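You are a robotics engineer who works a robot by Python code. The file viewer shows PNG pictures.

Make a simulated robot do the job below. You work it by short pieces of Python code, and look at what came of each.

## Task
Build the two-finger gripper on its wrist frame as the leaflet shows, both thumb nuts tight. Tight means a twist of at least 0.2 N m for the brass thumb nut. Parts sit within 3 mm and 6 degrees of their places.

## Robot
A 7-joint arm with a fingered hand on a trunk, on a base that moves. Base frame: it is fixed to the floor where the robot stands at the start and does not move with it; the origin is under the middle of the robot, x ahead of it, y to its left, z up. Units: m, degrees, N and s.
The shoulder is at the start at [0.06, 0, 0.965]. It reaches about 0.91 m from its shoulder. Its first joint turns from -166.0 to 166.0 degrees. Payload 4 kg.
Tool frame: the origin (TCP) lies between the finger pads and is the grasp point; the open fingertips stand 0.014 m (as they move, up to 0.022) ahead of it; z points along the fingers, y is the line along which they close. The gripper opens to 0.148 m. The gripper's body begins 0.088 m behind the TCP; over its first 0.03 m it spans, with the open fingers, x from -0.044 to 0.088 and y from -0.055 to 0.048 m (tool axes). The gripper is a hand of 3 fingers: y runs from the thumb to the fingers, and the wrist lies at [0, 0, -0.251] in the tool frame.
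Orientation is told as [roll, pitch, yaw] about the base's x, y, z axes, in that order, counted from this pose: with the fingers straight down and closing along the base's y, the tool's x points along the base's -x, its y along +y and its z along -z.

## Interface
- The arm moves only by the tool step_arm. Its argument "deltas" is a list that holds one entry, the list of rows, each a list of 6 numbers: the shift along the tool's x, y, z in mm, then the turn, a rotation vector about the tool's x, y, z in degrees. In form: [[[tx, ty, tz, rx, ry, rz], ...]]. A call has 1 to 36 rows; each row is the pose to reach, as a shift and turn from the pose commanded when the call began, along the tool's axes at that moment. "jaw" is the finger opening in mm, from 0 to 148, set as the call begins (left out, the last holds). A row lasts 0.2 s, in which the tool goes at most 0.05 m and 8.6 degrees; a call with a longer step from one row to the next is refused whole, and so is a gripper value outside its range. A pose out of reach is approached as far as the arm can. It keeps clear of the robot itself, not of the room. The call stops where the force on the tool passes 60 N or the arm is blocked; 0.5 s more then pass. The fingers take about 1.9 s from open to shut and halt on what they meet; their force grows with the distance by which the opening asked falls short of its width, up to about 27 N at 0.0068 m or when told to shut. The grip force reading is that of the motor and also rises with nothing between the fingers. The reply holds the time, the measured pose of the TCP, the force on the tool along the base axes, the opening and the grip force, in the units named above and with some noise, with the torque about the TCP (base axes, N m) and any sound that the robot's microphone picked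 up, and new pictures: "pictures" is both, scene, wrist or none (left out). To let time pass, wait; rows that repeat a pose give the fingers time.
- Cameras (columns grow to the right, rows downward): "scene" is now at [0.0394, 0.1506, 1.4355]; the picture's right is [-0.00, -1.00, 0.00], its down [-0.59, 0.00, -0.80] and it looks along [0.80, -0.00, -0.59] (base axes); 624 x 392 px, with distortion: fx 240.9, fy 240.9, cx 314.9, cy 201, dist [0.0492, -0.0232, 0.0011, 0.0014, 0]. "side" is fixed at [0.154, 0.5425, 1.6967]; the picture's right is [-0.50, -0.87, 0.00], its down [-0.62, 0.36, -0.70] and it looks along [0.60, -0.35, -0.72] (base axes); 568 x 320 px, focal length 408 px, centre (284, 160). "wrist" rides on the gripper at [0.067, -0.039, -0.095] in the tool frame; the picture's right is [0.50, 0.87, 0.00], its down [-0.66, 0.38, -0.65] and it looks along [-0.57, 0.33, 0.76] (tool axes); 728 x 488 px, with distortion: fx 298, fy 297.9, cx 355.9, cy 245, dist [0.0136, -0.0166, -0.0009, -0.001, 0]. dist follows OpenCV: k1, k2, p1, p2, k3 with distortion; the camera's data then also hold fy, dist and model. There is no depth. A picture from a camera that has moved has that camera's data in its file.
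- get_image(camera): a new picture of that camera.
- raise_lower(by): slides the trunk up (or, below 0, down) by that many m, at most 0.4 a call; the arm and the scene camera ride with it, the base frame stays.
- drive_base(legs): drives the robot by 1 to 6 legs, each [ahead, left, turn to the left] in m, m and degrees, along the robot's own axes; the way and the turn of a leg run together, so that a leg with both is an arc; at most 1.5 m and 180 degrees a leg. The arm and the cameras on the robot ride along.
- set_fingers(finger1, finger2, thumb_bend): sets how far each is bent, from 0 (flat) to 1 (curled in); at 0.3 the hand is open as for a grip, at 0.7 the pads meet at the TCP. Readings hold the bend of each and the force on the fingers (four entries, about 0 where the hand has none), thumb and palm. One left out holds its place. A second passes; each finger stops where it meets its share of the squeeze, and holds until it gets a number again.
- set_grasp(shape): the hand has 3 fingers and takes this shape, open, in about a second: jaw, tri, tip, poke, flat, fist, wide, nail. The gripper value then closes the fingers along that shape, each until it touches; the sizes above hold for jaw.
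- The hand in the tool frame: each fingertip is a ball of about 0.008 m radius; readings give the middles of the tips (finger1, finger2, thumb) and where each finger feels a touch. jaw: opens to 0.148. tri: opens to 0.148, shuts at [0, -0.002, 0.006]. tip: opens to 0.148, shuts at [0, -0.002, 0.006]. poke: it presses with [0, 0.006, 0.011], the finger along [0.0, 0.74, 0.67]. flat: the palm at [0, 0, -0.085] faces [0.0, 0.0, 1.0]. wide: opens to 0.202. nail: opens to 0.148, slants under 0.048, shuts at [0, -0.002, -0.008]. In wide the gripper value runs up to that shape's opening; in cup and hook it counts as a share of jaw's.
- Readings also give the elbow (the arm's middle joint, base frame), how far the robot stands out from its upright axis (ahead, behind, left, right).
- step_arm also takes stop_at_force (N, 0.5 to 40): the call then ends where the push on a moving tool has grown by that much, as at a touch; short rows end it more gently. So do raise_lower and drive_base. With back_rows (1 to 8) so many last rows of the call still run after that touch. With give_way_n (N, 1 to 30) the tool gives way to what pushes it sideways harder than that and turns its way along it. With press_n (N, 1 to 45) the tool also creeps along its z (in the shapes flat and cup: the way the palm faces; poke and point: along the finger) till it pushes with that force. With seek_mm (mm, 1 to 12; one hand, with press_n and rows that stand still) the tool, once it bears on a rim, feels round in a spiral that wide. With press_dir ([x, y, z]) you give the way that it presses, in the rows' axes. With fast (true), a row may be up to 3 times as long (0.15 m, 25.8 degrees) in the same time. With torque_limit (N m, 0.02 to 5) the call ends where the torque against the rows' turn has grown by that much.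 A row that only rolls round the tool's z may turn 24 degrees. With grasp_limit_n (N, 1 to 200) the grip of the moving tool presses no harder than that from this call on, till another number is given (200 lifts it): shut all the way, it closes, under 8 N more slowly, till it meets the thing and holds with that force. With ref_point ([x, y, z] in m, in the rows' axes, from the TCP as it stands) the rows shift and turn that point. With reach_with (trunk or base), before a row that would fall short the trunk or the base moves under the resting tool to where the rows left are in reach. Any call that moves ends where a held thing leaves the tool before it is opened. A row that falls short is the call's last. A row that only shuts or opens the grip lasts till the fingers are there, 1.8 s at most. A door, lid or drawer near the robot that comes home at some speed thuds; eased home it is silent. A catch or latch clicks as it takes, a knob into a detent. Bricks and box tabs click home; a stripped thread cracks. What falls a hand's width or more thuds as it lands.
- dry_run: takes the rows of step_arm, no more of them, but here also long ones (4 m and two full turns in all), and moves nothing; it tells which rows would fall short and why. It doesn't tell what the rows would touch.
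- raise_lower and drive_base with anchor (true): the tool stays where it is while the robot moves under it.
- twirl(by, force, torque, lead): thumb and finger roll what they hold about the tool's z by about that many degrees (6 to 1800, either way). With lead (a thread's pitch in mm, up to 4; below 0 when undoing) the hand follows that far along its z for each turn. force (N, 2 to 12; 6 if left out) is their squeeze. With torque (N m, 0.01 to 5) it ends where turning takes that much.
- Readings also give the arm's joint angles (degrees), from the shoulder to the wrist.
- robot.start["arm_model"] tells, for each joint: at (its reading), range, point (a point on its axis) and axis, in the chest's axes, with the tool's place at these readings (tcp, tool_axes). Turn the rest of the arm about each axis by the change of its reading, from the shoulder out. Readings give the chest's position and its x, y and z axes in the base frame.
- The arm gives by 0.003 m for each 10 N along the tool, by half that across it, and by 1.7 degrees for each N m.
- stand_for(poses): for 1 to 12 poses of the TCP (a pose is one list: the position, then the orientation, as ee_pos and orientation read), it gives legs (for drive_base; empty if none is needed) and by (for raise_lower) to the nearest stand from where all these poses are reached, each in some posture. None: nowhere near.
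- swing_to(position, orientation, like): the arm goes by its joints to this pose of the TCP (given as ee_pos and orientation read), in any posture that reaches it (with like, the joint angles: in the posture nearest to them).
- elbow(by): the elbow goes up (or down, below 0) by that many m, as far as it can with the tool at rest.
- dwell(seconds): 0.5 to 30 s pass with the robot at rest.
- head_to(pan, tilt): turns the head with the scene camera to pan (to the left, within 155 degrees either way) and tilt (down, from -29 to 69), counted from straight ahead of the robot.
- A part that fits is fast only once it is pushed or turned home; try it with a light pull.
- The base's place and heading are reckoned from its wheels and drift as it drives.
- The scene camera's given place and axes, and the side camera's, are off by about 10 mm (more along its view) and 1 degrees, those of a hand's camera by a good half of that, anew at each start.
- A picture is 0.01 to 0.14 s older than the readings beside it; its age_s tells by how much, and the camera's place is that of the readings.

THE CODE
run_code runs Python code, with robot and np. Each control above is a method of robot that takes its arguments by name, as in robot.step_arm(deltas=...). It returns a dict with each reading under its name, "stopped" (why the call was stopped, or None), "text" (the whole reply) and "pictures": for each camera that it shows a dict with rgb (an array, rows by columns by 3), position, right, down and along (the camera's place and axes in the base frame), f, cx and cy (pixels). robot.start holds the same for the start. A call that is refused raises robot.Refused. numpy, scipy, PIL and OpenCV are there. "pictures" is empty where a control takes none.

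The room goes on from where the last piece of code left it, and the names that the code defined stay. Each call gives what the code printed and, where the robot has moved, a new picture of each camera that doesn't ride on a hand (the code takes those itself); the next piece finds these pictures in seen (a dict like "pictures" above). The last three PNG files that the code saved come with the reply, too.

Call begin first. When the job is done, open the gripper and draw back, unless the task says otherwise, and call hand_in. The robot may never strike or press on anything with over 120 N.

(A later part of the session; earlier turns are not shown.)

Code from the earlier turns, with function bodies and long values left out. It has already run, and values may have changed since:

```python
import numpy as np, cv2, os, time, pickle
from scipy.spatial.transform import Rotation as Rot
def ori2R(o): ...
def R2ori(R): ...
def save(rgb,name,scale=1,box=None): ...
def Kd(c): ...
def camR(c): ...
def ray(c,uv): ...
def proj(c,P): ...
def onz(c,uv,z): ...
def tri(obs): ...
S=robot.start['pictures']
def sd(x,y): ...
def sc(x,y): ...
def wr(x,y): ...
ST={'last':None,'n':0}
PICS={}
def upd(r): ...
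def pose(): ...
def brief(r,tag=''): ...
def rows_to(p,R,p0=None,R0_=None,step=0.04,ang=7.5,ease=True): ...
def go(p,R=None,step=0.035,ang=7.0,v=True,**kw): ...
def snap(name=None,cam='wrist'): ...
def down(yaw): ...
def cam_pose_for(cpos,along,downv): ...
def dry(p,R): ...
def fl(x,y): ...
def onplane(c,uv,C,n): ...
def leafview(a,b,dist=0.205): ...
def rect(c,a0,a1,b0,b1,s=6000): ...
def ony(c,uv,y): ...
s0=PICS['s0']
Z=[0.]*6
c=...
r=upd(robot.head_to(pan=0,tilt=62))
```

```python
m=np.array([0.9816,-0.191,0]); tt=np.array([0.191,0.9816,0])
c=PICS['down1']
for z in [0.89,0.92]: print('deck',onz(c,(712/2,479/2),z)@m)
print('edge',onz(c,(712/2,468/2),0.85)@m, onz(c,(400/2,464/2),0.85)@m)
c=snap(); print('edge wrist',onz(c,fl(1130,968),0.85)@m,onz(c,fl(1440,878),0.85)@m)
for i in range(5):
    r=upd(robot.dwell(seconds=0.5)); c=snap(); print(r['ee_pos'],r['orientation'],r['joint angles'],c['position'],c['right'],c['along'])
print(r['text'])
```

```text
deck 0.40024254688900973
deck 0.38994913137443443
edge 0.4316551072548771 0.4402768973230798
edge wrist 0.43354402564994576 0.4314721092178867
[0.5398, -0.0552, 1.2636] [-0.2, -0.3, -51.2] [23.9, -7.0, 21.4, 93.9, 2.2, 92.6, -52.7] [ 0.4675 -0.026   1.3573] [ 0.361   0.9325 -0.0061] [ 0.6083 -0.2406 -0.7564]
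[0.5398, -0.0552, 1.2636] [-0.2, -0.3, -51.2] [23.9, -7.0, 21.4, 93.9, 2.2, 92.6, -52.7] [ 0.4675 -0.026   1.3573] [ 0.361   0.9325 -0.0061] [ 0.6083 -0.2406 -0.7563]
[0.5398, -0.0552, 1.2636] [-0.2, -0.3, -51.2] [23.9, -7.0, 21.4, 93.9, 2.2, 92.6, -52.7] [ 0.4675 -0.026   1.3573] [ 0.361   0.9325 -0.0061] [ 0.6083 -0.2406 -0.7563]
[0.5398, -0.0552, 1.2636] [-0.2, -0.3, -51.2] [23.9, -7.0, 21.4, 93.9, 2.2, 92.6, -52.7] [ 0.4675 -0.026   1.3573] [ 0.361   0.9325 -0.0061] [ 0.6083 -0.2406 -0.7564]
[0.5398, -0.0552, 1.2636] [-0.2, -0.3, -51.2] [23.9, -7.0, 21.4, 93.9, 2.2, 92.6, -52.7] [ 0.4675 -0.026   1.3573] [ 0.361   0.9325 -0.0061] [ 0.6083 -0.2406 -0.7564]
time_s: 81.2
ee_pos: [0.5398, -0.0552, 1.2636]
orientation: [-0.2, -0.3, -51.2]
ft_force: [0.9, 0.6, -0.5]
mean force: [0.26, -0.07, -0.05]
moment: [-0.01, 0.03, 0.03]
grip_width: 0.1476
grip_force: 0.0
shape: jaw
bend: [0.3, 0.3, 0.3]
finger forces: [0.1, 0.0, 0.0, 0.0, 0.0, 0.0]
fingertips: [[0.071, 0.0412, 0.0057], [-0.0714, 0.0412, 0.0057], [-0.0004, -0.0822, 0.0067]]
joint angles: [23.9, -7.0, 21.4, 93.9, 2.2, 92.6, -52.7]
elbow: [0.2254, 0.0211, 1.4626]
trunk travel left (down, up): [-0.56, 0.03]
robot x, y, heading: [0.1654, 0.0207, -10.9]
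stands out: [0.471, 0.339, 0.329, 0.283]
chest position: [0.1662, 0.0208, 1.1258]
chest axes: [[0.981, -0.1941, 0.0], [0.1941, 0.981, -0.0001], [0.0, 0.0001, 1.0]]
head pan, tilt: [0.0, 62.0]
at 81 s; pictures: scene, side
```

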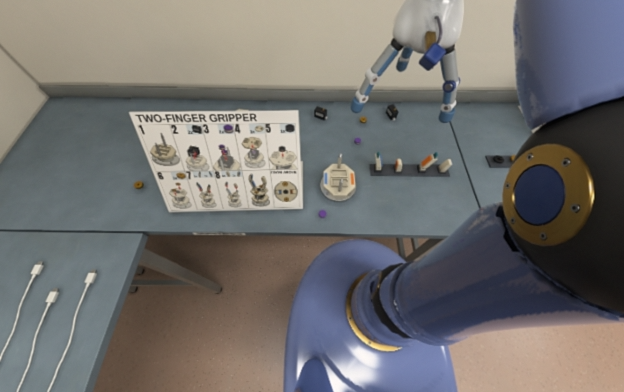

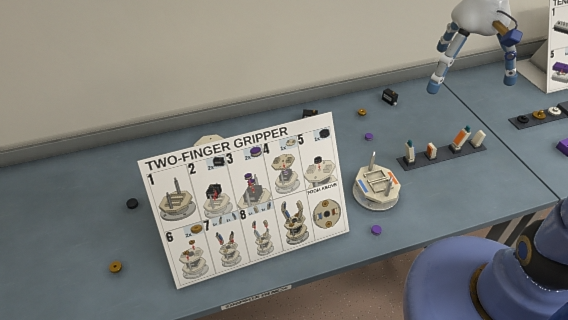

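```python
r=upd(robot.drive_base(legs=[[0.02,0,0]],stop_at_force=15)); print(r['robot x, y, heading'],r['stopped'])
lib4=r'''
def gof(p,R=None,tol=0.0004,n=2,v=True,**kw):
    p=np.array(p,float)
    if R is None: R=pose()[1]
    r=go(p,R,v=False,**kw)
    kw.pop('jaw',None)
    for i in range(n):
        if r['stopped']: break
        p1,R1=pose()
        if np.linalg.norm(p1-p)<tol and Rot.from_matrix(R1.T@R).magnitude()<np.radians(0.25): break
        r=go(p,R,v=False,**kw)
    if v: brief(r,'gof')
    return r
def settle(s=0.5): return upd(robot.dwell(seconds=s))
def F(c): return c['rgb'][::-1,::-1]
def mosaic(cs,name,cols=2,scale=1):
    ims=[F(c) if isinstance(c,dict) else c for c in cs]
    while len(ims)%cols: ims.append(np.zeros_like(ims[0]))
    save(np.vstack([np.hstack(ims[i:i+cols]) for i in range(0,len(ims),cols)]),name,scale)
def viewpose(target,yaw,h,back=0.0,tilt=0.0):
    # tool down at yaw, TCP h above the target and 'back' toward the camera's side
    a=np.radians(yaw+30); f=np.array([np.cos(a),np.sin(a),0])
    R=Rot.from_rotvec(np.cross([0,0,-1],f)*np.radians(tilt)).as_matrix()@down(yaw)
    return np.array(target)+np.array([0,0,h])-f*back,R
'''
open('lib4.py','w').write(lib4); exec(lib4)
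FR=np.array([0.612,0.0,0.895])
go([0.58,-0.03,1.10],down(-41),jaw=110)
cs=[]
for i,(yaw,h,back,tilt) in enumerate([(-41,0.125,0.03,0),(0,0.125,0.03,0),(45,0.125,0.03,0),(75,0.125,0.03,0)]):
    p,R=viewpose(FR,yaw,h,back,tilt); print(dry(p,R)[:150])
    go(p,R); settle(); cs.append(snap(f'fr{i}')); print(ST['last']['joint angles'])
mosaic(cs,'a.png')
```

```text
[0.186, 0.0151, -11.3] None
go time_s=83.9 ee_pos=[0.5789, -0.03, 1.099] orientation=[-0.4, 0.0, -40.9] ft_force=[0.4, 0.3, 0.5] moment=[0.01, 0.01, -0.02] grip_width=0.1083 grip_force=0.0 stopped=None
every row is in reach
fingertips at the last pose, as now bent (base frame): [[0.564, 0.065, 1.017], [0.643, -0.005, 1.017], [0.543, -0.041, 1.016]]
go time_s=85.0 ee_pos=[0.5837, 0.0051, 1.0211] orientation=[0.2, 0.2, -40.9] ft_force=[0.2, 0.1, -0.8] moment=[0.01, 0.01, 0.0] grip_width=0.1084 grip_force=0.1 stopped=None
[14.3, 6.2, 27.1, 125.2, -3.4, 49.3, -45.5]
every row is in reach
fingertips at the last pose, as now bent (base frame): [[0.532, 0.019, 1.016], [0.641, 0.018, 1.016], [0.587, -0.076, 1.016]]
go time_s=87.0 ee_pos=[0.5871, -0.0138, 1.0214] orientation=[0.1, -0.1, 0.3] ft_force=[0.7, -0.3, -0.7] moment=[0.02, 0.05, 0.0] grip_width=0.1084 grip_force=0.1 stopped=None
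[18.9, 7.1, 28.8, 124.4, -4.4, 49.3, -88.7]
every row is in reach
fingertips at the last pose, as now bent (base frame): [[0.542, -0.044, 1.014], [0.62, 0.032, 1.014], [0.648, -0.073, 1.015]]
go time_s=89.2 ee_pos=[0.6032, -0.028, 1.0206] orientation=[0.0, 0.5, 44.9] ft_force=[-0.4, -0.8, 0.2] moment=[-0.02, -0.03, 0.03] grip_width=0.1084 grip_force=0.1 stopped=None
[23.3, 10.8, 32.4, 120.8, -7.9, 50.5, -132.3]
every row is in reach
fingertips at the last pose, as now bent (base frame): [[0.575, -0.074, 1.014], [0.604, 0.031, 1.014], [0.681, -0.045, 1.014]]
go time_s=91.0 ee_pos=[0.6205, -0.0294, 1.0186] orientation=[-0.1, 0.2, 75.1] ft_force=[0.6, -0.1, 0.1] moment=[0.01, 0.02, 0.02] grip_width=0.1084 grip_force=0.1 stopped=None
[28.3, 14.5, 39.0, 117.7, -11.7, 51.5, -159.1]
at 92 s; pictures: scene, side, a.png
```

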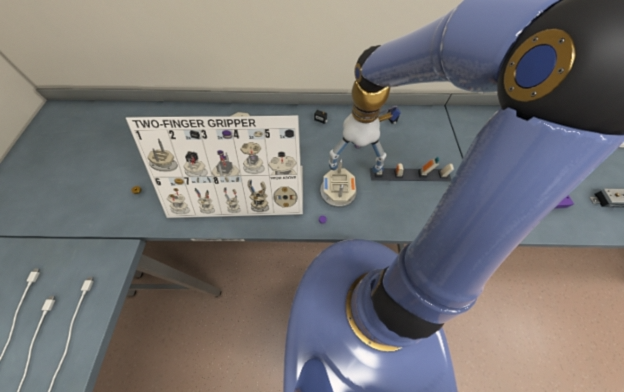

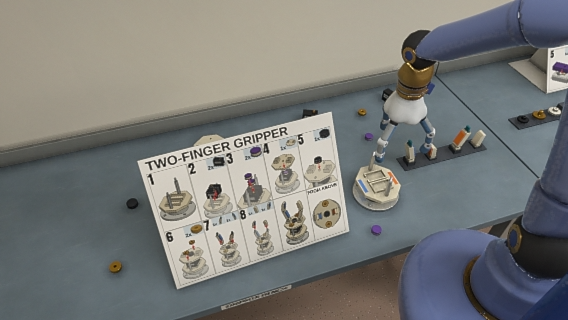

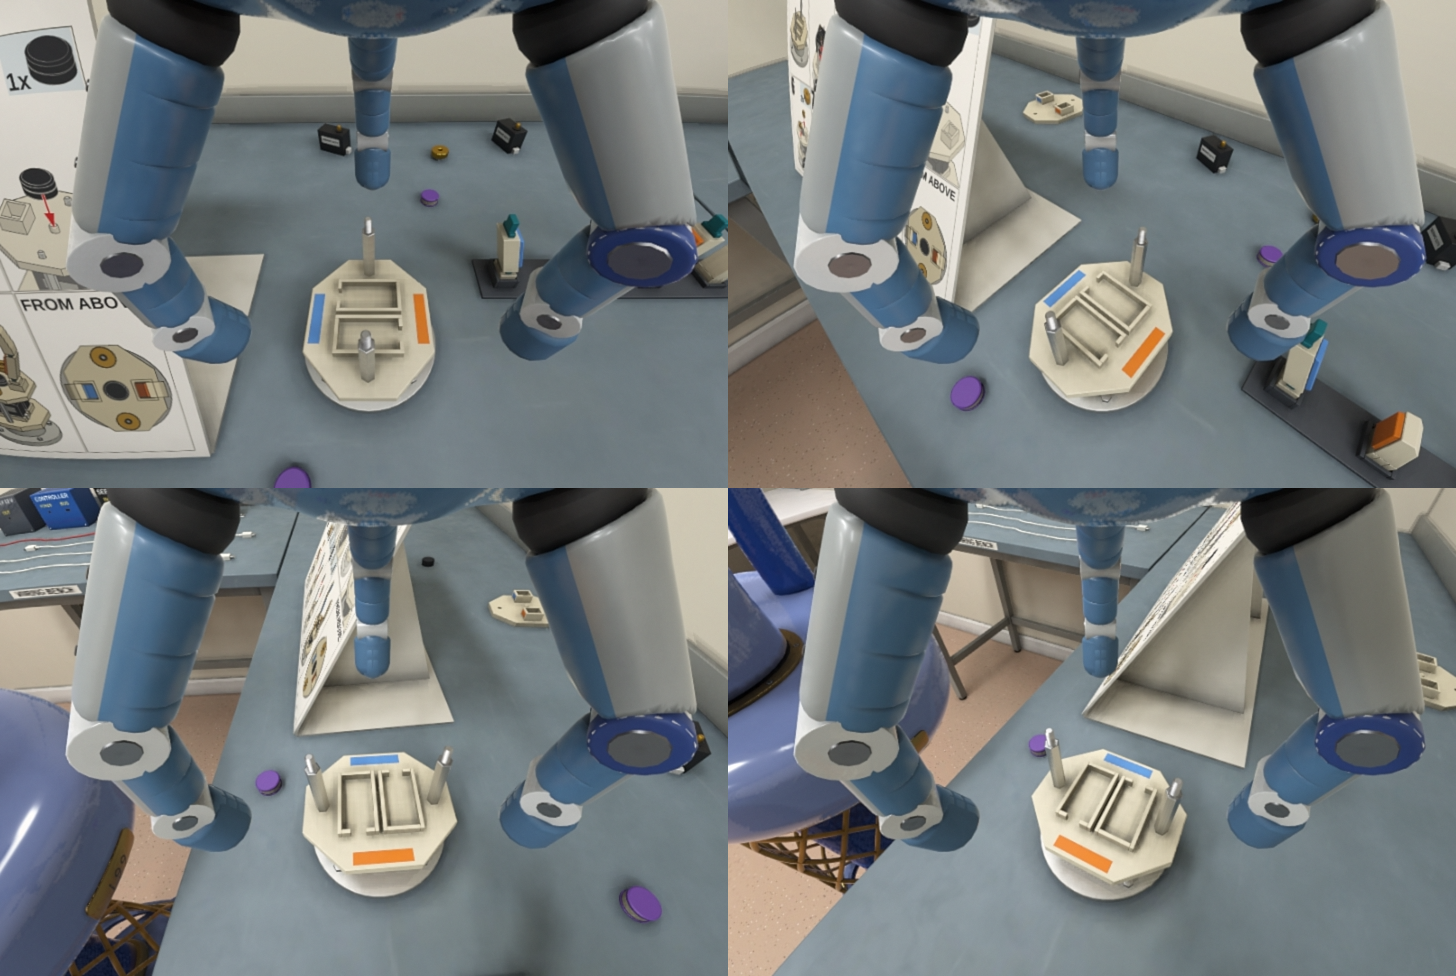

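```python
cs=[]
for i,(yaw,h,back,tilt) in enumerate([(60,0.2,0.07,0),(45,0.11,0.09,22),(0,0.17,-0.01,-18),(-41,0.11,0.08,18),(-41,0.12,-0.025,-22),(-70,0.15,0.03,0)],4):
    p,R=viewpose(FR,yaw,h,back,tilt); t_=dry(p,R)
    if not t_.startswith('every'): print(i,t_); continue
    go(p,R,v=False); settle(); cs.append(snap(f'fr{i}')); print(i,ST['last']['ee_pos'],ST['last']['joint angles'])
mosaic(cs,'a.png')
```

```text
4 [0.6115, -0.0683, 1.0984] [33.8, 6.7, 36.2, 110.1, -3.9, 64.8, -157.3]
5 [0.5897, -0.0892, 1.0039] [49.7, 16.7, 35.0, 121.6, 15.9, 50.3, -172.6]
6 [0.6213, 0.0059, 1.065] [7.2, 21.4, 29.8, 100.3, -16.8, 78.9, -72.7]
7 would fall short: row 1 (row 1: joint 4 at its end (1 is at the shoulder); short by 0.007 m and 3.0 degrees; the last pose is in reach with the trunk moved by -0.05 m; with reach_with the robot looks for a place from which the rows are in reach)
fingertips at the last pose, as now bent (base frame): [[0.515, 0.075, 0.989], [0.592, 0.003, 1.017], [0.494, -0.033, 0.988]]
8 [0.6344, -0.0062, 1.013] [8.0, 30.7, 21.2, 95.6, -5.9, 77.2, -45.2]
9 [0.5901, 0.0198, 1.0445] [4.9, 5.0, 19.6, 121.6, -2.0, 53.9, -15.5]
at 102 s; pictures: scene, side, a.png
```

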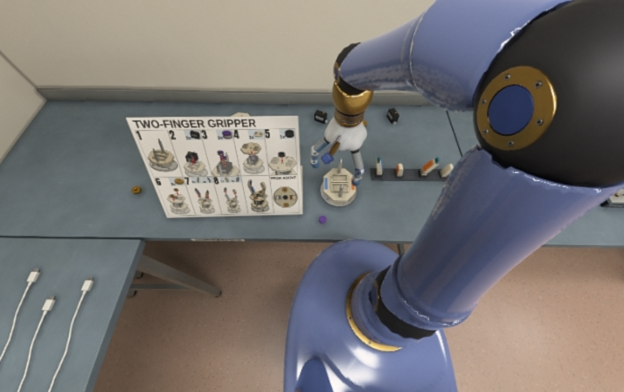

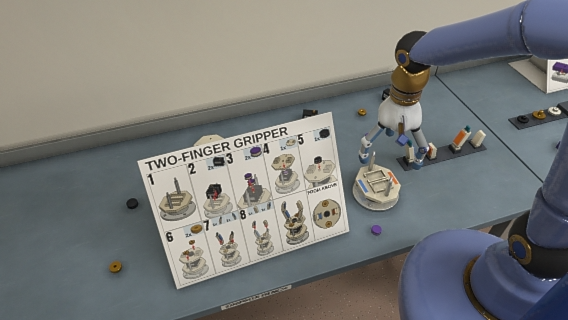

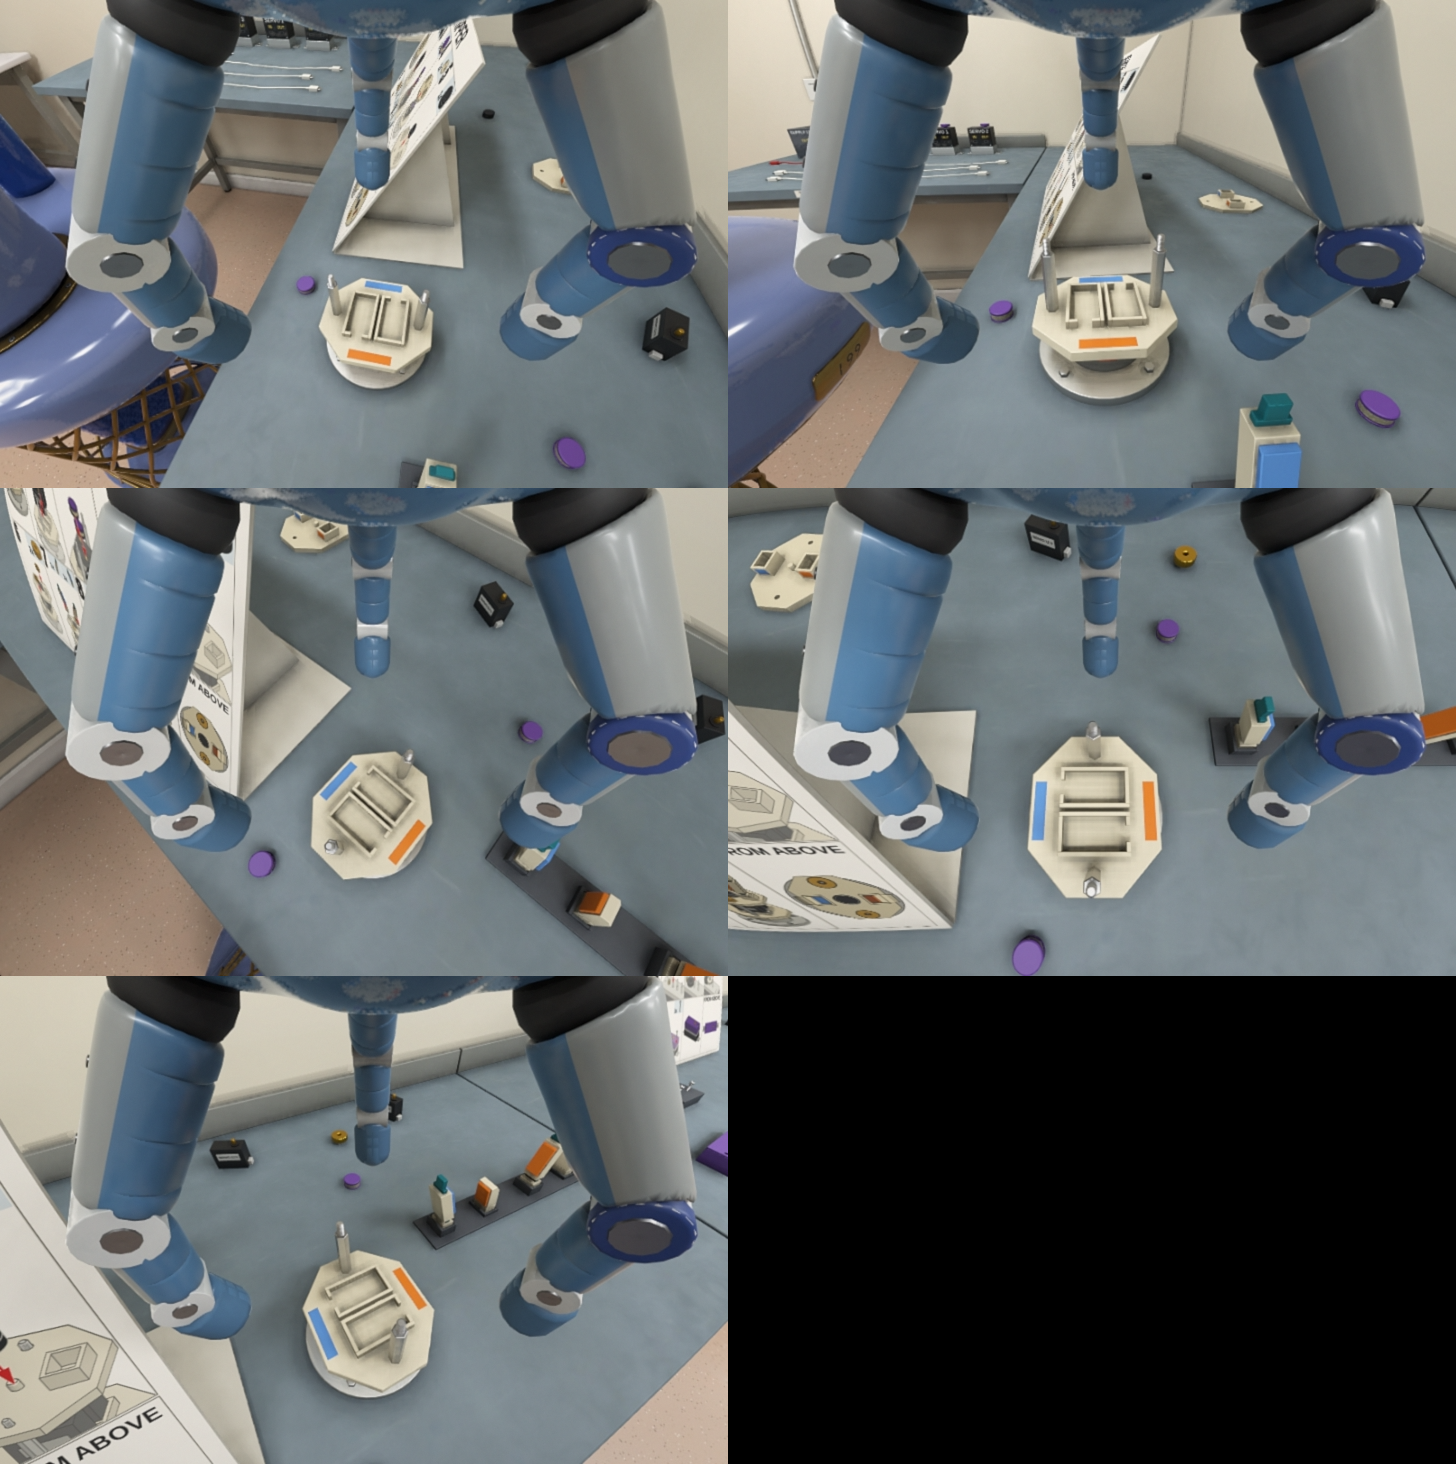

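```python
from scipy.optimize import least_squares
from scipy import ndimage as ndi
names=[k for k in PICS if k.startswith('fr')]
Ps=[];Rs=[]
for k in names:
    c=PICS[k];p,R=c['ee']; Ps.append(R.T@(c['position']-p)); Rs.append(R.T@camR(c))
print(np.array(Ps)*1000)
PCT=np.mean(Ps,0); RCT=Rot.from_matrix(Rs).mean().as_matrix()
print([round(np.degrees(Rot.from_matrix(RCT.T@R).magnitude()),3) for R in Rs])
def stripe_quads(c):
    im=c['rgb'].astype(float); out={}
    ctr=proj(c,FR)[0]
    for nm,ch in [('b',im[...,2]-im[...,0]),('o',im[...,0]-im[...,2])]:
        th=80 if nm=='b' else 120
        lab,n_=ndi.label(ch>th)
        best=None
        for i in range(1,n_+1):
            ys,xs=np.nonzero(lab==i)
            if len(xs)<80: continue
            P=onz(c,(xs.mean(),ys.mean()),0.895)-FR
            e=np.linalg.norm(P[:2]-(0.04 if nm=='b' else -0.04)*tt[:2])
            if best is None or e<best[0]: best=(e,xs,ys)
        out[nm]=np.array([best[1].mean(),best[2].mean()])
    return out
Q={k:stripe_quads(PICS[k]) for k in names}
for nm in 'bo': print(nm,*tri([(PICS[k],Q[k][nm]) for k in names]))
```

```text
[[ 68.4179 -39.4206 -96.1695]
 [ 67.9047 -39.0525 -94.2556]
 [ 68.5876 -40.2329 -93.4023]
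 [ 67.4509 -39.0626 -94.6971]
 [ 67.1834 -41.7622 -94.455 ]
 [ 67.1343 -38.9137 -95.2554]
 [ 67.9942 -40.0591 -93.7673]
 [ 66.6082 -38.8129 -94.1657]
 [ 68.011  -38.6028 -94.8142]]
[np.float64(0.156), np.float64(0.162), np.float64(0.198), np.float64(0.132), np.float64(0.125), np.float64(0.062), np.float64(0.196), np.float64(0.16), np.float64(0.035)]
b [0.6251 0.0438 0.894 ] [2.2, 0.9, 0.4, 2.3, 3.4, 2.8, 1.3, 2.4, 2.3]
o [ 0.6085 -0.0388  0.895 ] [2.4, 1.0, 0.4, 2.6, 3.1, 2.6, 1.4, 1.9, 2.2]
at 102 s; pictures: none, as the robot has not moved
```

```python
lib5=r'''
from scipy.optimize import least_squares
from scipy import ndimage as ndi
def corr(c,h,src='cam'):
    if src=='cam': p,R=np.array(c['position']),camR(c)
    else:
        pe,Re=c['ee']; p,R=pe+Re@PCT,Re@RCT
    R2=R@Rot.from_rotvec(h[3:6]).as_matrix()
    d=dict(c); d['position']=p+R@h[:3]; d['right'],d['down'],d['along']=R2.T
    return d
def samp(ch,uv): return ndi.map_coordinates(ch,[uv[...,1],uv[...,0]],order=1,mode='nearest')
def find_edges(c,ch,P,T,sign=0,w=4,out=None):
    # P: 3D points on an edge, T: tangents; returns found pixel, normal, strength. sign>0: ch rises toward 'out'
    uv=proj(c,P); t=proj(c,P+T*1e-4)-uv; t/=np.linalg.norm(t,axis=1)[:,None]+1e-12
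    nn=np.c_[-t[:,1],t[:,0]]
    if out is not None:
        s=np.sign(np.sum((proj(c,P+out*1e-4)-uv)*nn,1)); nn=nn*s[:,None]
    s=np.arange(-w-1.5,w+1.51,0.25)
    prof=sum(samp(ch,uv[:,None]+s[None,:,None]*nn[:,None]+k*t[:,None]) for k in(-1,0,1))/3
    g=ndi.gaussian_filter1d(prof,2.0,axis=1,order=1,mode='nearest')*4
    g=np.abs(g) if sign==0 else g*sign
    gg=g[:,6:-6]; i=np.argmax(gg,1)+6; j=np.arange(len(i))
    a,b,d=g[j,i-1],g[j,i],g[j,i+1]
    off=np.clip(0.5*(a-d)/(a-2*b+d-1e-9),-1,1)
    return uv+nn*(s[i]+off*0.25)[:,None],nn,b
def Rz(a): return Rot.from_euler('z',a,degrees=True).as_matrix()
def poly_pts(V,n=8,mar=0.15,closed=True):
    V=np.array(V,float);P=[];T=[];O=[];ctr=V.mean(0)
    for i in range(len(V) if closed else len(V)-1):
        a,b=V[i],V[(i+1)%len(V)];t=(b-a)/np.linalg.norm(b-a)
        o=(a+b)/2-ctr;o-=t*(o@t);o/=np.linalg.norm(o)+1e-12
        for s in np.linspace(mar,1-mar,n if np.isscalar(n) else n[i]): P.append(a+(b-a)*s);T.append(t);O.append(o)
    return np.array(P),np.array(T),np.array(O)
'''
open('lib5.py','w').write(lib5); exec(lib5)
def stripes(g):
    x,y,z,yaw,yi,yo,hl=g; R=Rz(yaw); o=np.array([x,y,z]); res={}
    for nm,s in (('b',1),('o',-1)):
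        V=np.array([[-hl,s*yi,0],[hl,s*yi,0],[hl,s*yo,0],[-hl,s*yo,0]])@R.T+o
        res[nm]=poly_pts(V,[10,4,10,4],0.25)
    return res
def cent_fit(src):
    def f(x):
        return np.concatenate([(proj(corr(PICS[k],x[:6],src),x[6+3*i:9+3*i])[0]-Q[k][nm]) for k in names for i,nm in enumerate('bo')]+[x[:3]/0.02,x[3:6]/0.05])
    s=least_squares(f,np.r_[np.zeros(6),0.625,0.044,0.894,0.6085,-0.039,0.895],x_scale=0.001)
    print(src,s.x[:3]*1000,np.degrees(s.x[3:6]),s.x[6:],np.sqrt(np.mean(s.fun[:-6]**2)))
    return s.x
for src in ['ee','cam']:
    x=cent_fit(src)
    ctr=(x[6:9]+x[9:12])/2; dv=x[6:9]-x[9:12]
    g=np.r_[ctr,np.degrees(np.arctan2(-dv[0],dv[1])),np.linalg.norm(dv)/2-0.004,np.linalg.norm(dv)/2+0.004,0.019]; h=x[:6]
    for it,w in enumerate([4,3,2]):
        ob=[]
        for k in names:
            c=corr(PICS[k],h,src); im=c['rgb'].astype(float)
            for nm,(P,T,O) in stripes(g).items():
                ch=im[...,0] if nm=='b' else im[...,2]
                ob.append((k,nm)+find_edges(c,ch,P,T,1,w,O))
        def f(x):
            st=stripes(x[6:]); cc={k:corr(PICS[k],x[:6],src) for k in names}
            return np.concatenate([np.sum((proj(cc[k],st[nm][0])-uv)*nn,1)*(b>8) for k,nm,uv,nn,b in ob]+[x[:3]/0.01,x[3:6]/0.02])
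        s=least_squares(f,np.r_[h,g],x_scale=np.r_[[0.001]*9,0.1,[0.001]*3],loss='soft_l1',f_scale=0.4)
        h,g=s.x[:6],s.x[6:]
    print(src,h[:3]*1000,np.degrees(h[3:]),g,np.sqrt(np.mean(s.fun[:-6]**2)))
    print(np.sqrt(np.mean(s.fun[:-6].reshape(len(names),-1)**2,1)))
```

```text
ee [ 5.0677  4.3287 -2.8428] [ 0.3254 -0.7744  0.6124] [ 0.6253  0.0456  0.8965  0.6074 -0.0372  0.8973] 0.6371179430276372
ee [ 6.0702  2.479  -3.7807] [-0.0345 -1.1911  0.9097] [  0.6168   0.0035   0.8975 -12.5295   0.0378   0.0466   0.0218] 0.5251505774467282
[0.4695 0.1274 0.817  1.0915 0.1863 0.3114 0.2791 0.1721 0.3839]
cam [-2.0697  3.6078  0.4664] [ 0.3884  1.2603 -1.0975] [ 0.6232  0.0451  0.8967  0.6089 -0.0372  0.8979] 0.7122593257569754
cam [-1.575   2.7456 -0.9066] [ 0.2033  1.4326 -2.4763] [ 0.6163  0.0032  0.8982 -8.3529  0.0373  0.0459  0.0215] 0.6805920856975088
[0.3461 0.4179 1.1168 0.1988 0.1826 1.0505 0.2926 0.4368 1.0837]
at 102 s; pictures: none, as the robot has not moved
```

```python
p,R=viewpose(FR,-20,0.125,0.03,0); go(p,R,v=False); settle()
def step(rows,**kw): return upd(robot.step_arm(deltas=[[list(map(float,x)) for x in rows]],**kw))
def cent(c):
    im=c['rgb'].astype(float); q=stripe_quads(c); out=[]
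    for nm,ch,lo,hi in [('b',im[...,2]-im[...,0],20,90),('o',im[...,0]-im[...,2],70,160)]:
        w=np.clip((ch-lo)/(hi-lo),0,1); lab,_=ndi.label(w>0.5); mk=ndi.binary_dilation(lab==lab[int(round(q[nm][1])),int(round(q[nm][0]))],iterations=2)
        out+=list(ndi.center_of_mass(w*mk))[::-1]
    return np.array(out)
log=[]
def rec(tag):
    settle(); c=snap(); r=ST['last']; Rc=camR(c)@RCT.T
    print(tag,r['ee_pos'],r['orientation'],(c['position']-Rc@PCT).round(4),R2ori(Rc).round(2),cent(c).round(2),r['joint angles'])
rec('start')
for d in [(20,0,0),(-20,0,0),(0,20,0),(0,-20,0),(0,0,-20),(0,0,10),(2,0,0),(-2,0,0)]:
    d=np.r_[d,0,0,0]; step([d]); step([-d]); rec(d[:3])
for i in range(4):
    step([[0.5,0,0,0,0,0]]); rec('+0.5x')
```

```text
start [0.5832, -0.0039, 1.0215] [0.2, 0.0, -20.2] [ 0.5826 -0.0044  1.0212] [  0.16   0.07 -20.26] [403.87 186.65 306.2  152.24] [10.0, 6.1, 20.7, 125.2, -2.6, 49.1, -68.7]
[20  0  0] [0.582, -0.0057, 1.0196] [0.2, 0.0, -20.2] [ 0.5826 -0.0058  1.0192] [  0.11   0.18 -20.29] [405.32 187.82 307.58 153.41] [10.0, 6.2, 20.5, 125.3, -2.6, 48.9, -68.9]
[-20   0   0] [0.5848, -0.006, 1.0202] [0.2, 0.0, -20.2] [ 0.5831 -0.0042  1.0189] [  0.1    0.16 -20.29] [404.64 186.1  306.49 151.44] [9.8, 6.4, 20.5, 125.1, -2.7, 49.0, -68.6]
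[ 0 20  0] [0.5818, -0.0043, 1.0216] [0.2, 0.0, -20.2] [ 0.5825 -0.0051  1.0207] [  0.2    0.1  -20.28] [403.41 186.37 305.77 151.99] [9.7, 6.1, 20.4, 125.2, -2.5, 49.2, -68.7]
[  0 -20   0] [0.5839, -0.0048, 1.0194] [0.2, 0.1, -20.2] [ 0.5837 -0.0054  1.0193] [  0.18   0.11 -20.34] [404.11 186.24 305.99 151.65] [9.6, 6.3, 20.3, 125.1, -2.6, 49.0, -68.6]
[  0   0 -20] [0.5827, -0.0049, 1.022] [0.2, 0.1, -20.2] [ 0.5829 -0.0053  1.021 ] [  0.13   0.07 -20.29] [404.26 187.15 306.77 152.84] [9.6, 6.0, 20.2, 125.3, -2.5, 49.1, -68.9]
[ 0  0 10] [0.5821, -0.0047, 1.0214] [0.2, 0.1, -20.2] [ 0.5829 -0.0045  1.0217] [  0.12   0.06 -20.27] [403.95 186.35 306.63 152.  ] [9.5, 6.0, 20.1, 125.2, -2.4, 49.3, -68.9]
[2 0 0] [0.5824, -0.0045, 1.0203] [0.2, 0.1, -20.2] [ 0.5829 -0.0044  1.0211] [  0.11   0.06 -20.28] [403.91 186.59 306.41 152.2 ] [9.5, 6.0, 20.1, 125.2, -2.5, 49.2, -68.8]
[-2  0  0] [0.5815, -0.0044, 1.0221] [0.2, 0.1, -20.2] [ 0.5825 -0.004   1.0214] [  0.11   0.06 -20.28] [403.31 186.81 305.97 152.51] [9.5, 5.9, 20.2, 125.3, -2.4, 49.2, -68.8]
+0.5x [0.5815, -0.0044, 1.0221] [0.2, 0.1, -20.2] [ 0.5825 -0.004   1.0214] [  0.11   0.06 -20.28] [403.32 186.82 305.97 152.52] [9.5, 5.9, 20.2, 125.3, -2.4, 49.2, -68.8]
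+0.5x [0.5815, -0.0044, 1.0221] [0.2, 0.1, -20.2] [ 0.5825 -0.004   1.0214] [  0.11   0.06 -20.28] [403.3  186.85 305.96 152.55] [9.5, 5.9, 20.2, 125.3, -2.4, 49.2, -68.8]
+0.5x [0.5807, -0.0041, 1.0218] [0.2, 0.1, -20.2] [ 0.5812 -0.0043  1.0208] [  0.13   0.01 -20.26] [402.72 187.91 305.53 153.8 ] [9.5, 5.8, 20.2, 125.5, -2.4, 49.1, -68.8]
+0.5x [0.5807, -0.0041, 1.0218] [0.2, 0.1, -20.2] [ 0.5812 -0.0043  1.0208] [  0.13   0.01 -20.26] [402.73 187.92 305.53 153.8 ] [9.5, 5.8, 20.2, 125.5, -2.4, 49.1, -68.8]
at 122 s; pictures: scene, side
```

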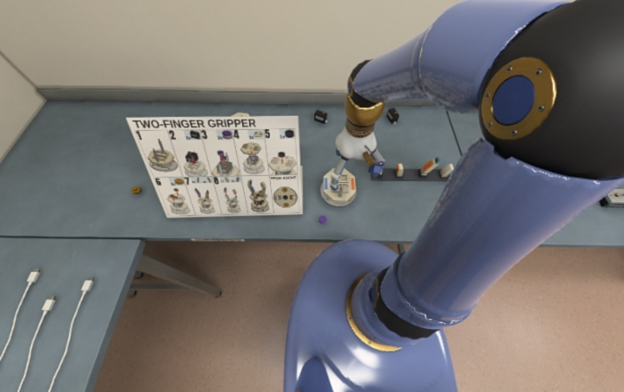

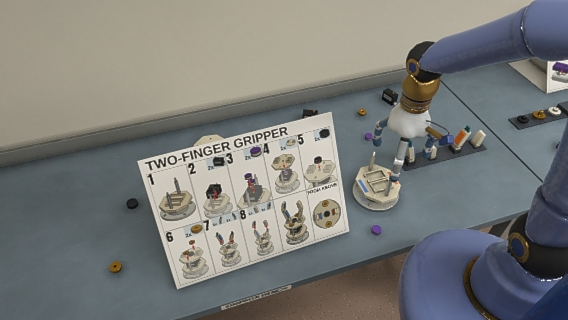

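```python
AM=robot.start['arm_model']
def fk(r,q=None):
    q=np.array(r['joint angles'] if q is None else q)-np.array(AM['at'])
    Rm=np.eye(3);t=np.zeros(3)
    for i in range(7):
        a=np.array(AM['axis'][i]);a=a/np.linalg.norm(a);pt=np.array(AM['point'][i])
        Ri=Rot.from_rotvec(a*np.radians(q[i])).as_matrix()
        t=t+Rm@(pt-Ri@pt);Rm=Rm@Ri
    p=Rm@np.array(AM['tcp'])+t; R=Rm@np.array(AM['tool_axes']).T
    A=np.array(r['chest axes']).T
    R=A@R;U,_,Vt=np.linalg.svd(R)
    return np.array(r['chest position'])+A@p,U@Vt
rng=np.random.default_rng(0)
LOG=[]
for i in range(14):
    d=np.r_[rng.normal(size=3)*4,0,0,0]; step([d]); step([-d]); settle(); c=snap(); LOG.append((ST['last'],c,cent(c)))
B=np.array([[0.6253,0.0456,0.8965],[0.6074,-0.0372,0.8973]])
def mk(c,p,R):
    d=dict(c);d['ee']=(p,R);return corr(d,np.zeros(6),'ee')
E={}
for src in ['ee','cam','fk','const']:
    e=[]
    for r,c,uv in LOG:
        cc={'ee':lambda:corr(c,np.zeros(6),'ee'),'cam':lambda:c,'fk':lambda:mk(c,*fk(r)),'const':lambda:LOG[0][1]}[src]()
        e.append(proj(cc,B).ravel()-uv)
    E[src]=np.array(e); print(src,np.std(e,0))
print(np.std((E['ee']+E['cam'])/2,0),np.std((E['ee']+E['cam']+E['fk'])/3,0),np.std((E['ee']+E['cam']+E['fk']+E['const'])/4,0))
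for r,c,uv in LOG[:6]: print(r['ee_pos'],fk(r)[0],r['chest position'],r['orientation'],R2ori(fk(r)[1]))
```

```text
ee [0.7067 0.6276 0.8655 0.7191]
cam [0.7755 0.47   0.9194 0.5643]
fk [0.2974 0.5887 0.3203 0.6887]
const [0.7348 0.4097 0.7934 0.4468]
[0.4771 0.4621 0.5726 0.5174] [0.3641 0.377  0.4466 0.4385] [0.2602 0.2702 0.3235 0.3046]
[0.5808, -0.0045, 1.0205] [ 0.5801 -0.0036  1.021 ] [0.1858, 0.0151, 1.1247] [0.2, 0.1, -20.2] [  0.134    0.0734 -20.0869]
[0.5796, -0.0052, 1.0214] [ 0.5799 -0.0046  1.0214] [0.1858, 0.015, 1.1247] [0.2, 0.1, -20.2] [  0.155    0.1957 -20.2547]
[0.5802, -0.004, 1.0209] [ 0.5808 -0.0039  1.0214] [0.1858, 0.0151, 1.1247] [0.2, 0.1, -20.2] [  0.228    0.0068 -20.2553]
[0.5802, -0.0047, 1.0213] [ 0.5804 -0.0033  1.0214] [0.1858, 0.0151, 1.1247] [0.2, 0.1, -20.2] [  0.1917   0.1004 -20.255 ]
[0.5806, -0.0015, 1.0209] [ 0.58   -0.0027  1.0214] [0.1858, 0.0151, 1.1247] [0.2, 0.1, -20.2] [  0.155    0.1939 -20.2547]
[0.5817, -0.0038, 1.0205] [ 0.5813 -0.003   1.0208] [0.1858, 0.015, 1.1247] [0.2, 0.1, -20.2] [  0.1912   0.0885 -20.1933]
at 145 s; pictures: scene, side
```

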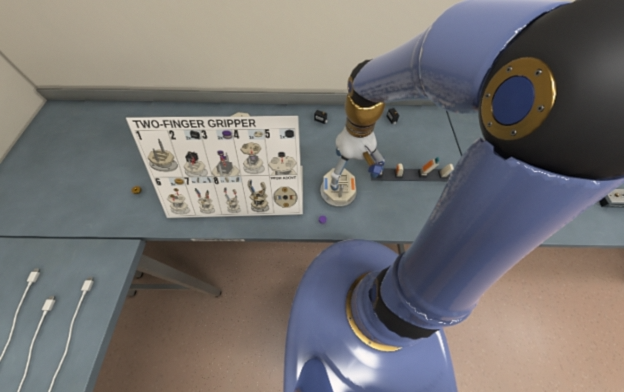

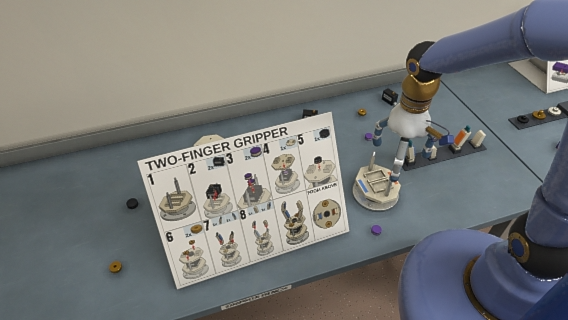

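```python
lib6=r'''
def snap(name=None,cam='wrist'):
    r=robot.get_image(camera=cam); c=dict(r['pictures'][cam])
    c['ee']=pose(); c['r']={k:v for k,v in ST['last'].items() if k not in('pictures',)}
    if cam=='wrist':
        Rc=camR(c)@RCT.T; c['camtool']=(c['position']-Rc@PCT,Rc); c['fk']=fk(c['r'])
    if name: PICS[name]=c; pickle.dump(c,open(f'pic_{name}.pkl','wb'))
    return c
def fused(c,usefk=True):
    if 'camtool' not in c:
        Rc=camR(c)@RCT.T; c['camtool']=(c['position']-Rc@PCT,Rc)
    L=[c['ee'],c['camtool']]+([c['fk']] if usefk and 'fk' in c else [])
    return np.mean([x[0] for x in L],0),Rot.from_matrix([x[1] for x in L]).mean().as_matrix()
'''
open('lib6.py','w').write(lib6); exec(lib6)
step([Z],jaw=148)
i=10; cs=[]
for yaw,h,back,lat in [(-41,0.15,0.03,-0.08),(-41,0.13,0.12,-0.03),(-41,0.16,-0.04,-0.02),(-41,0.31,0.02,-0.16),(-41,0.31,0.04,0.15),(-100,0.31,0.04,0),(-160,0.31,0.04,0),(-220,0.31,0.04,0),(-220,0.14,0.04,0.02),(-260,0.13,0.04,0)]:
    p,R=viewpose(FR,yaw,h,back,0); a=np.radians(yaw+120); p=p+lat*np.array([np.cos(a),np.sin(a),0])
    t_=dry(p,R)
    if not t_.startswith('every'): print(i,t_); i+=1; continue
    go(p,R,v=False); settle(); c=snap(f'fr{i}'); cs.append(c)
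    print(i,ST['last']['ee_pos'],((c['fk'][0]-c['ee'][0])*1000).round(1),((c['camtool'][0]-c['ee'][0])*1000).round(1),ST['last']['joint angles']); i+=1
mosaic(cs,'a.png',3,0.7)
```

```text
10 [0.5653, -0.0718, 1.0446] [ 0.6  0.3 -0.1] [ 1.5 -1.6 -1. ] [15.0, 2.1, 13.3, 124.8, -0.6, 53.0, -61.8]
11 [0.4897, -0.0078, 1.0271] [ 0.6 -0.6  0.2] [-0.2 -1.2 -1.3] [10.3, -10.5, 17.2, 141.0, 3.9, 49.0, -56.3]
12 [0.6478, -0.0285, 1.0524] [0.6 1.1 1.7] [0.7 0.3 0.6] [12.2, 13.8, 21.9, 109.2, -6.2, 58.1, -48.0]
13 [0.5622, -0.152, 1.2051] [ 0.6 -0.5  0.9] [ 1.4 -0.5  0.6] [26.6, -1.3, 11.4, 98.9, 0.2, 82.5, -75.1]
14 [0.6006, 0.153, 1.2052] [1.2 0.  0.3] [-0.2  0.7 -1.8] [0.3, 4.9, 36.9, 93.0, -3.1, 82.8, -23.4]
15 [0.5973, 0.0375, 1.2044] [1.6 1.3 0.9] [ 1.2  0.5 -1.1] [9.3, -1.3, 25.6, 98.9, 0.6, 82.2, 15.1]
16 [0.6377, 0.0321, 1.2058] [ 2.4 -0.   0.8] [ 2.4 -1.5 -1.4] [6.3, 6.5, 23.9, 90.4, -2.6, 83.9, 76.5]
17 [0.6511, -0.0066, 1.2044] [1.8 0.5 1. ] [ 1.1 -0.8  0.2] [5.0, 8.0, 16.7, 88.5, -2.1, 83.6, 130.7]
18 [0.6486, -0.0275, 1.0355] [-1.2  0.4 -1.1] [-0.5 -0.1 -0.8] [9.3, 15.1, 18.6, 110.6, -5.8, 55.2, 131.0]
19 [0.6376, -0.0298, 1.0257] [-0.  -0.5 -0.9] [ 1.6 -0.5 -0. ] [3.8, 14.0, 11.4, 113.5, -3.4, 52.7, 168.5]
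at 168 s; pictures: scene, side, a.png
```

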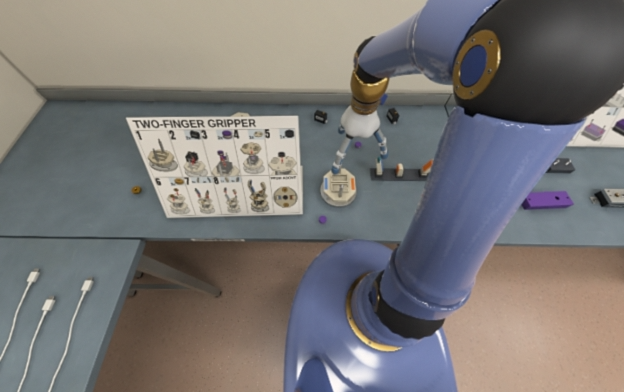

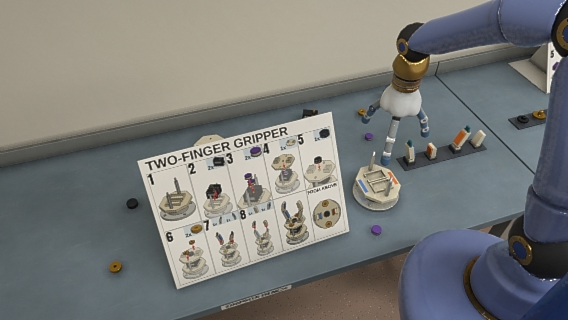

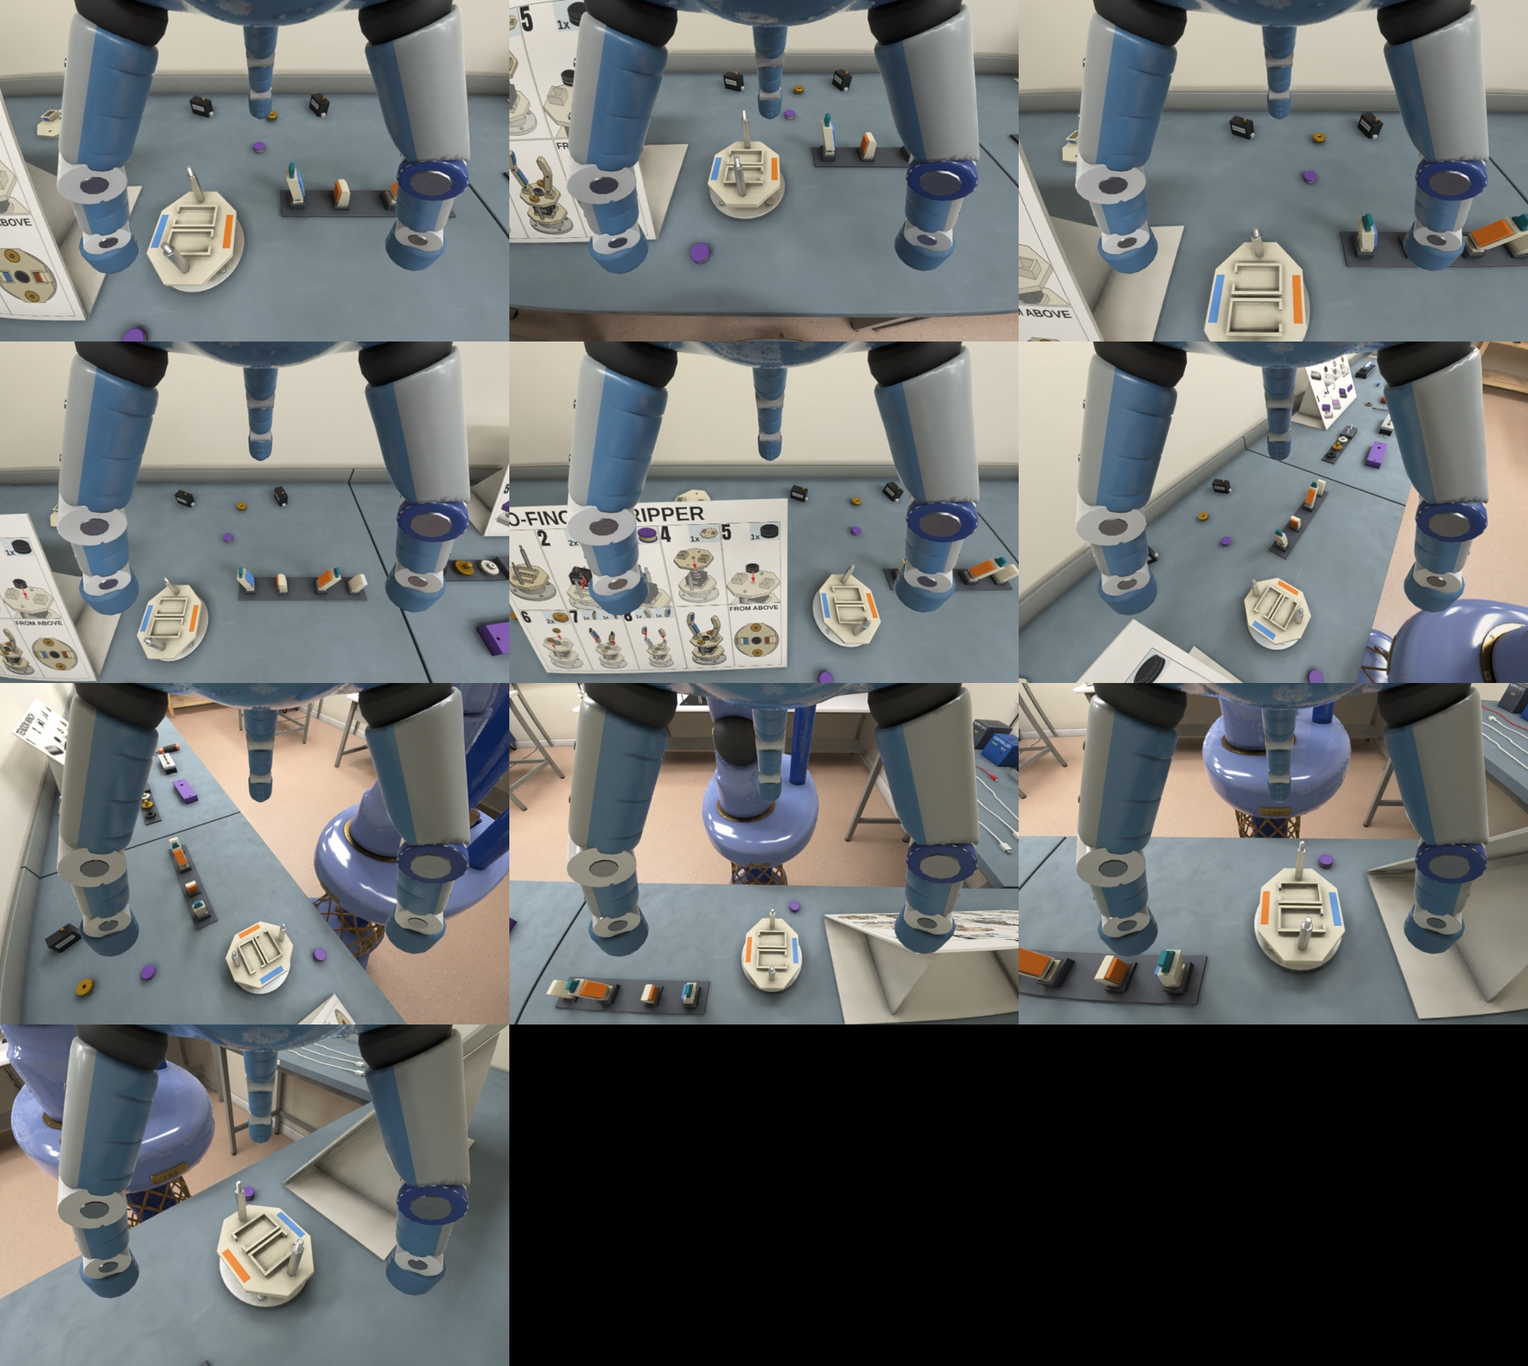

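```python
names=[k for k in PICS if k.startswith('fr')]
PCTt=PCT.copy(); RCTt=RCT.copy()
def mkcam(c,p,R,pc,Rc):
    d=dict(c); d['position']=p+R@pc; d['right'],d['down'],d['along']=(R@Rc).T; d['tool']=(p,R); return d
FU={k:fused(PICS[k],False) for k in names}
def cam_x(k,h,e=np.zeros(6)):
    p,R=FU[k]
    return mkcam(PICS[k],p+e[:3],R@Rot.from_rotvec(e[3:]).as_matrix(),PCT+h[:3],Rot.from_rotvec(h[3:]).as_matrix()@RCT)
Q={k:stripe_quads(PICS[k]) for k in names}
def f(x): return np.concatenate([(proj(cam_x(k,x[:6]),x[6+3*i:9+3*i])[0]-Q[k][nm]) for k in names for i,nm in enumerate('bo')])
s=least_squares(f,np.r_[np.zeros(6),0.625,0.044,0.894,0.6085,-0.039,0.895],x_scale=0.001); x=s.x
print(x[:3]*1000,np.degrees(x[3:6]),x[6:],np.sqrt(np.mean(s.fun**2)))
ctr=(x[6:9]+x[9:12])/2; dv=x[6:9]-x[9:12]
g=np.r_[ctr,np.degrees(np.arctan2(-dv[0],dv[1])),0.038,0.046,0.0215]; h=x[:6]; Ev=np.zeros((len(names),6))
from scipy.sparse import lil_matrix
for it,w in enumerate([3,2]):
    ob=[]
    for j,k in enumerate(names):
        c=cam_x(k,h,Ev[j]); im=c['rgb'].astype(float)
        for nm,(P,T,O) in stripes(g).items():
            ob.append((j,k,nm)+find_edges(c,im[...,0] if nm=='b' else im[...,2],P,T,1,w,O))
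    def f(x):
        st=stripes(x[6:13]); E_=x[13:].reshape(-1,6); cc=[cam_x(k,x[:6],E_[j]) for j,k in enumerate(names)]
        return np.concatenate([np.sum((proj(cc[j],st[nm][0])-uv)*nn,1)*(b>8)/0.4 for j,k,nm,uv,nn,b in ob]+[(E_/np.r_[[0.0005]*3,[0.001]*3]).ravel(),x[:3]/0.005,x[3:6]/0.01])
    s=least_squares(f,np.r_[h,g,Ev.ravel()],x_scale=np.r_[[0.001]*9,0.1,[0.001]*(3+Ev.size)],loss='soft_l1',f_scale=2,max_nfev=8)
    h,g,Ev=s.x[:6],s.x[6:13],s.x[13:].reshape(-1,6)
sd_=np.sqrt(np.diag(np.linalg.inv(s.jac.T@s.jac)))
print(h[:3]*1000,np.degrees(h[3:]),g,np.sqrt(np.mean(s.fun[:56*len(names)]**2))*0.4)
print('sd',sd_[:3]*1000,np.degrees(sd_[3:6]),sd_[6:13])
print(np.c_[Ev[:,:3]*1000,np.degrees(Ev[:,3:])].round(2))
PCTt=PCT+h[:3]; RCTt=Rot.from_rotvec(h[3:]).as_matrix()@RCT; print(PCTt,RCTt)
CF={k:cam_x(k,h,Ev[j]) for j,k in enumerate(names)}
FO=g[:3].copy(); FYAW=g[3]; GS=g.copy()
```

```text
[ 1.6324  2.1119 -5.2489] [-0.1378  0.007   0.5121] [ 0.625   0.0453  0.8972  0.6077 -0.0378  0.8976] 0.6501529641225464
[ 3.2167  0.4895 -4.7485] [-0.3138 -0.1901  0.4441] [  0.6164   0.0034   0.8975 -11.6407   0.038    0.0468   0.0219] 0.09256109710001681
sd [0.4057 0.4305 1.0579] [0.0652 0.0649 0.1316] [0.0002 0.0002 0.0009 0.1337 0.0001 0.0001 0.    ]
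[[-0.04  0.2   0.15 -0.    0.01  0.  ]
 [-0.01  0.08  0.18 -0.01 -0.    0.  ]
 [ 0.63  0.13  0.    0.01 -0.01  0.01]
 [-0.31  0.48  0.27 -0.01 -0.02 -0.01]
 [-0.15 -0.56  0.08  0.    0.01 -0.02]
 [-0.37 -0.47 -0.24 -0.01  0.   -0.01]
 [-0.44 -0.13 -0.21  0.    0.02  0.01]
 [-0.08 -0.04  0.34  0.01 -0.   -0.01]
 [-0.22 -0.94 -0.28  0.02 -0.02 -0.01]
 [ 0.4   0.17 -0.09  0.   -0.02 -0.02]
 [ 0.46 -0.05  0.   -0.01 -0.01  0.01]
 [-0.14  0.5   0.04 -0.01  0.02  0.  ]
 [ 0.08 -0.09  0.12 -0.   -0.01  0.  ]
 [ 0.24 -0.27  0.17  0.   -0.03  0.  ]
 [ 0.04  0.24  0.04 -0.    0.02  0.  ]
 [ 0.11  0.25  0.18  0.01  0.01 -0.  ]
 [ 0.43 -0.02 -0.07  0.01  0.03  0.02]
 [-0.38  0.27  0.01 -0.   -0.01  0.01]
 [-0.15 -0.02 -0.85 -0.    0.02  0.01]]
[ 0.0709 -0.0391 -0.0993] [[ 0.4936 -0.6554 -0.5716]
 [ 0.8697  0.3696  0.3272]
 [-0.0031 -0.6586  0.7524]]
at 168 s; pictures: none, as the robot has not moved
```

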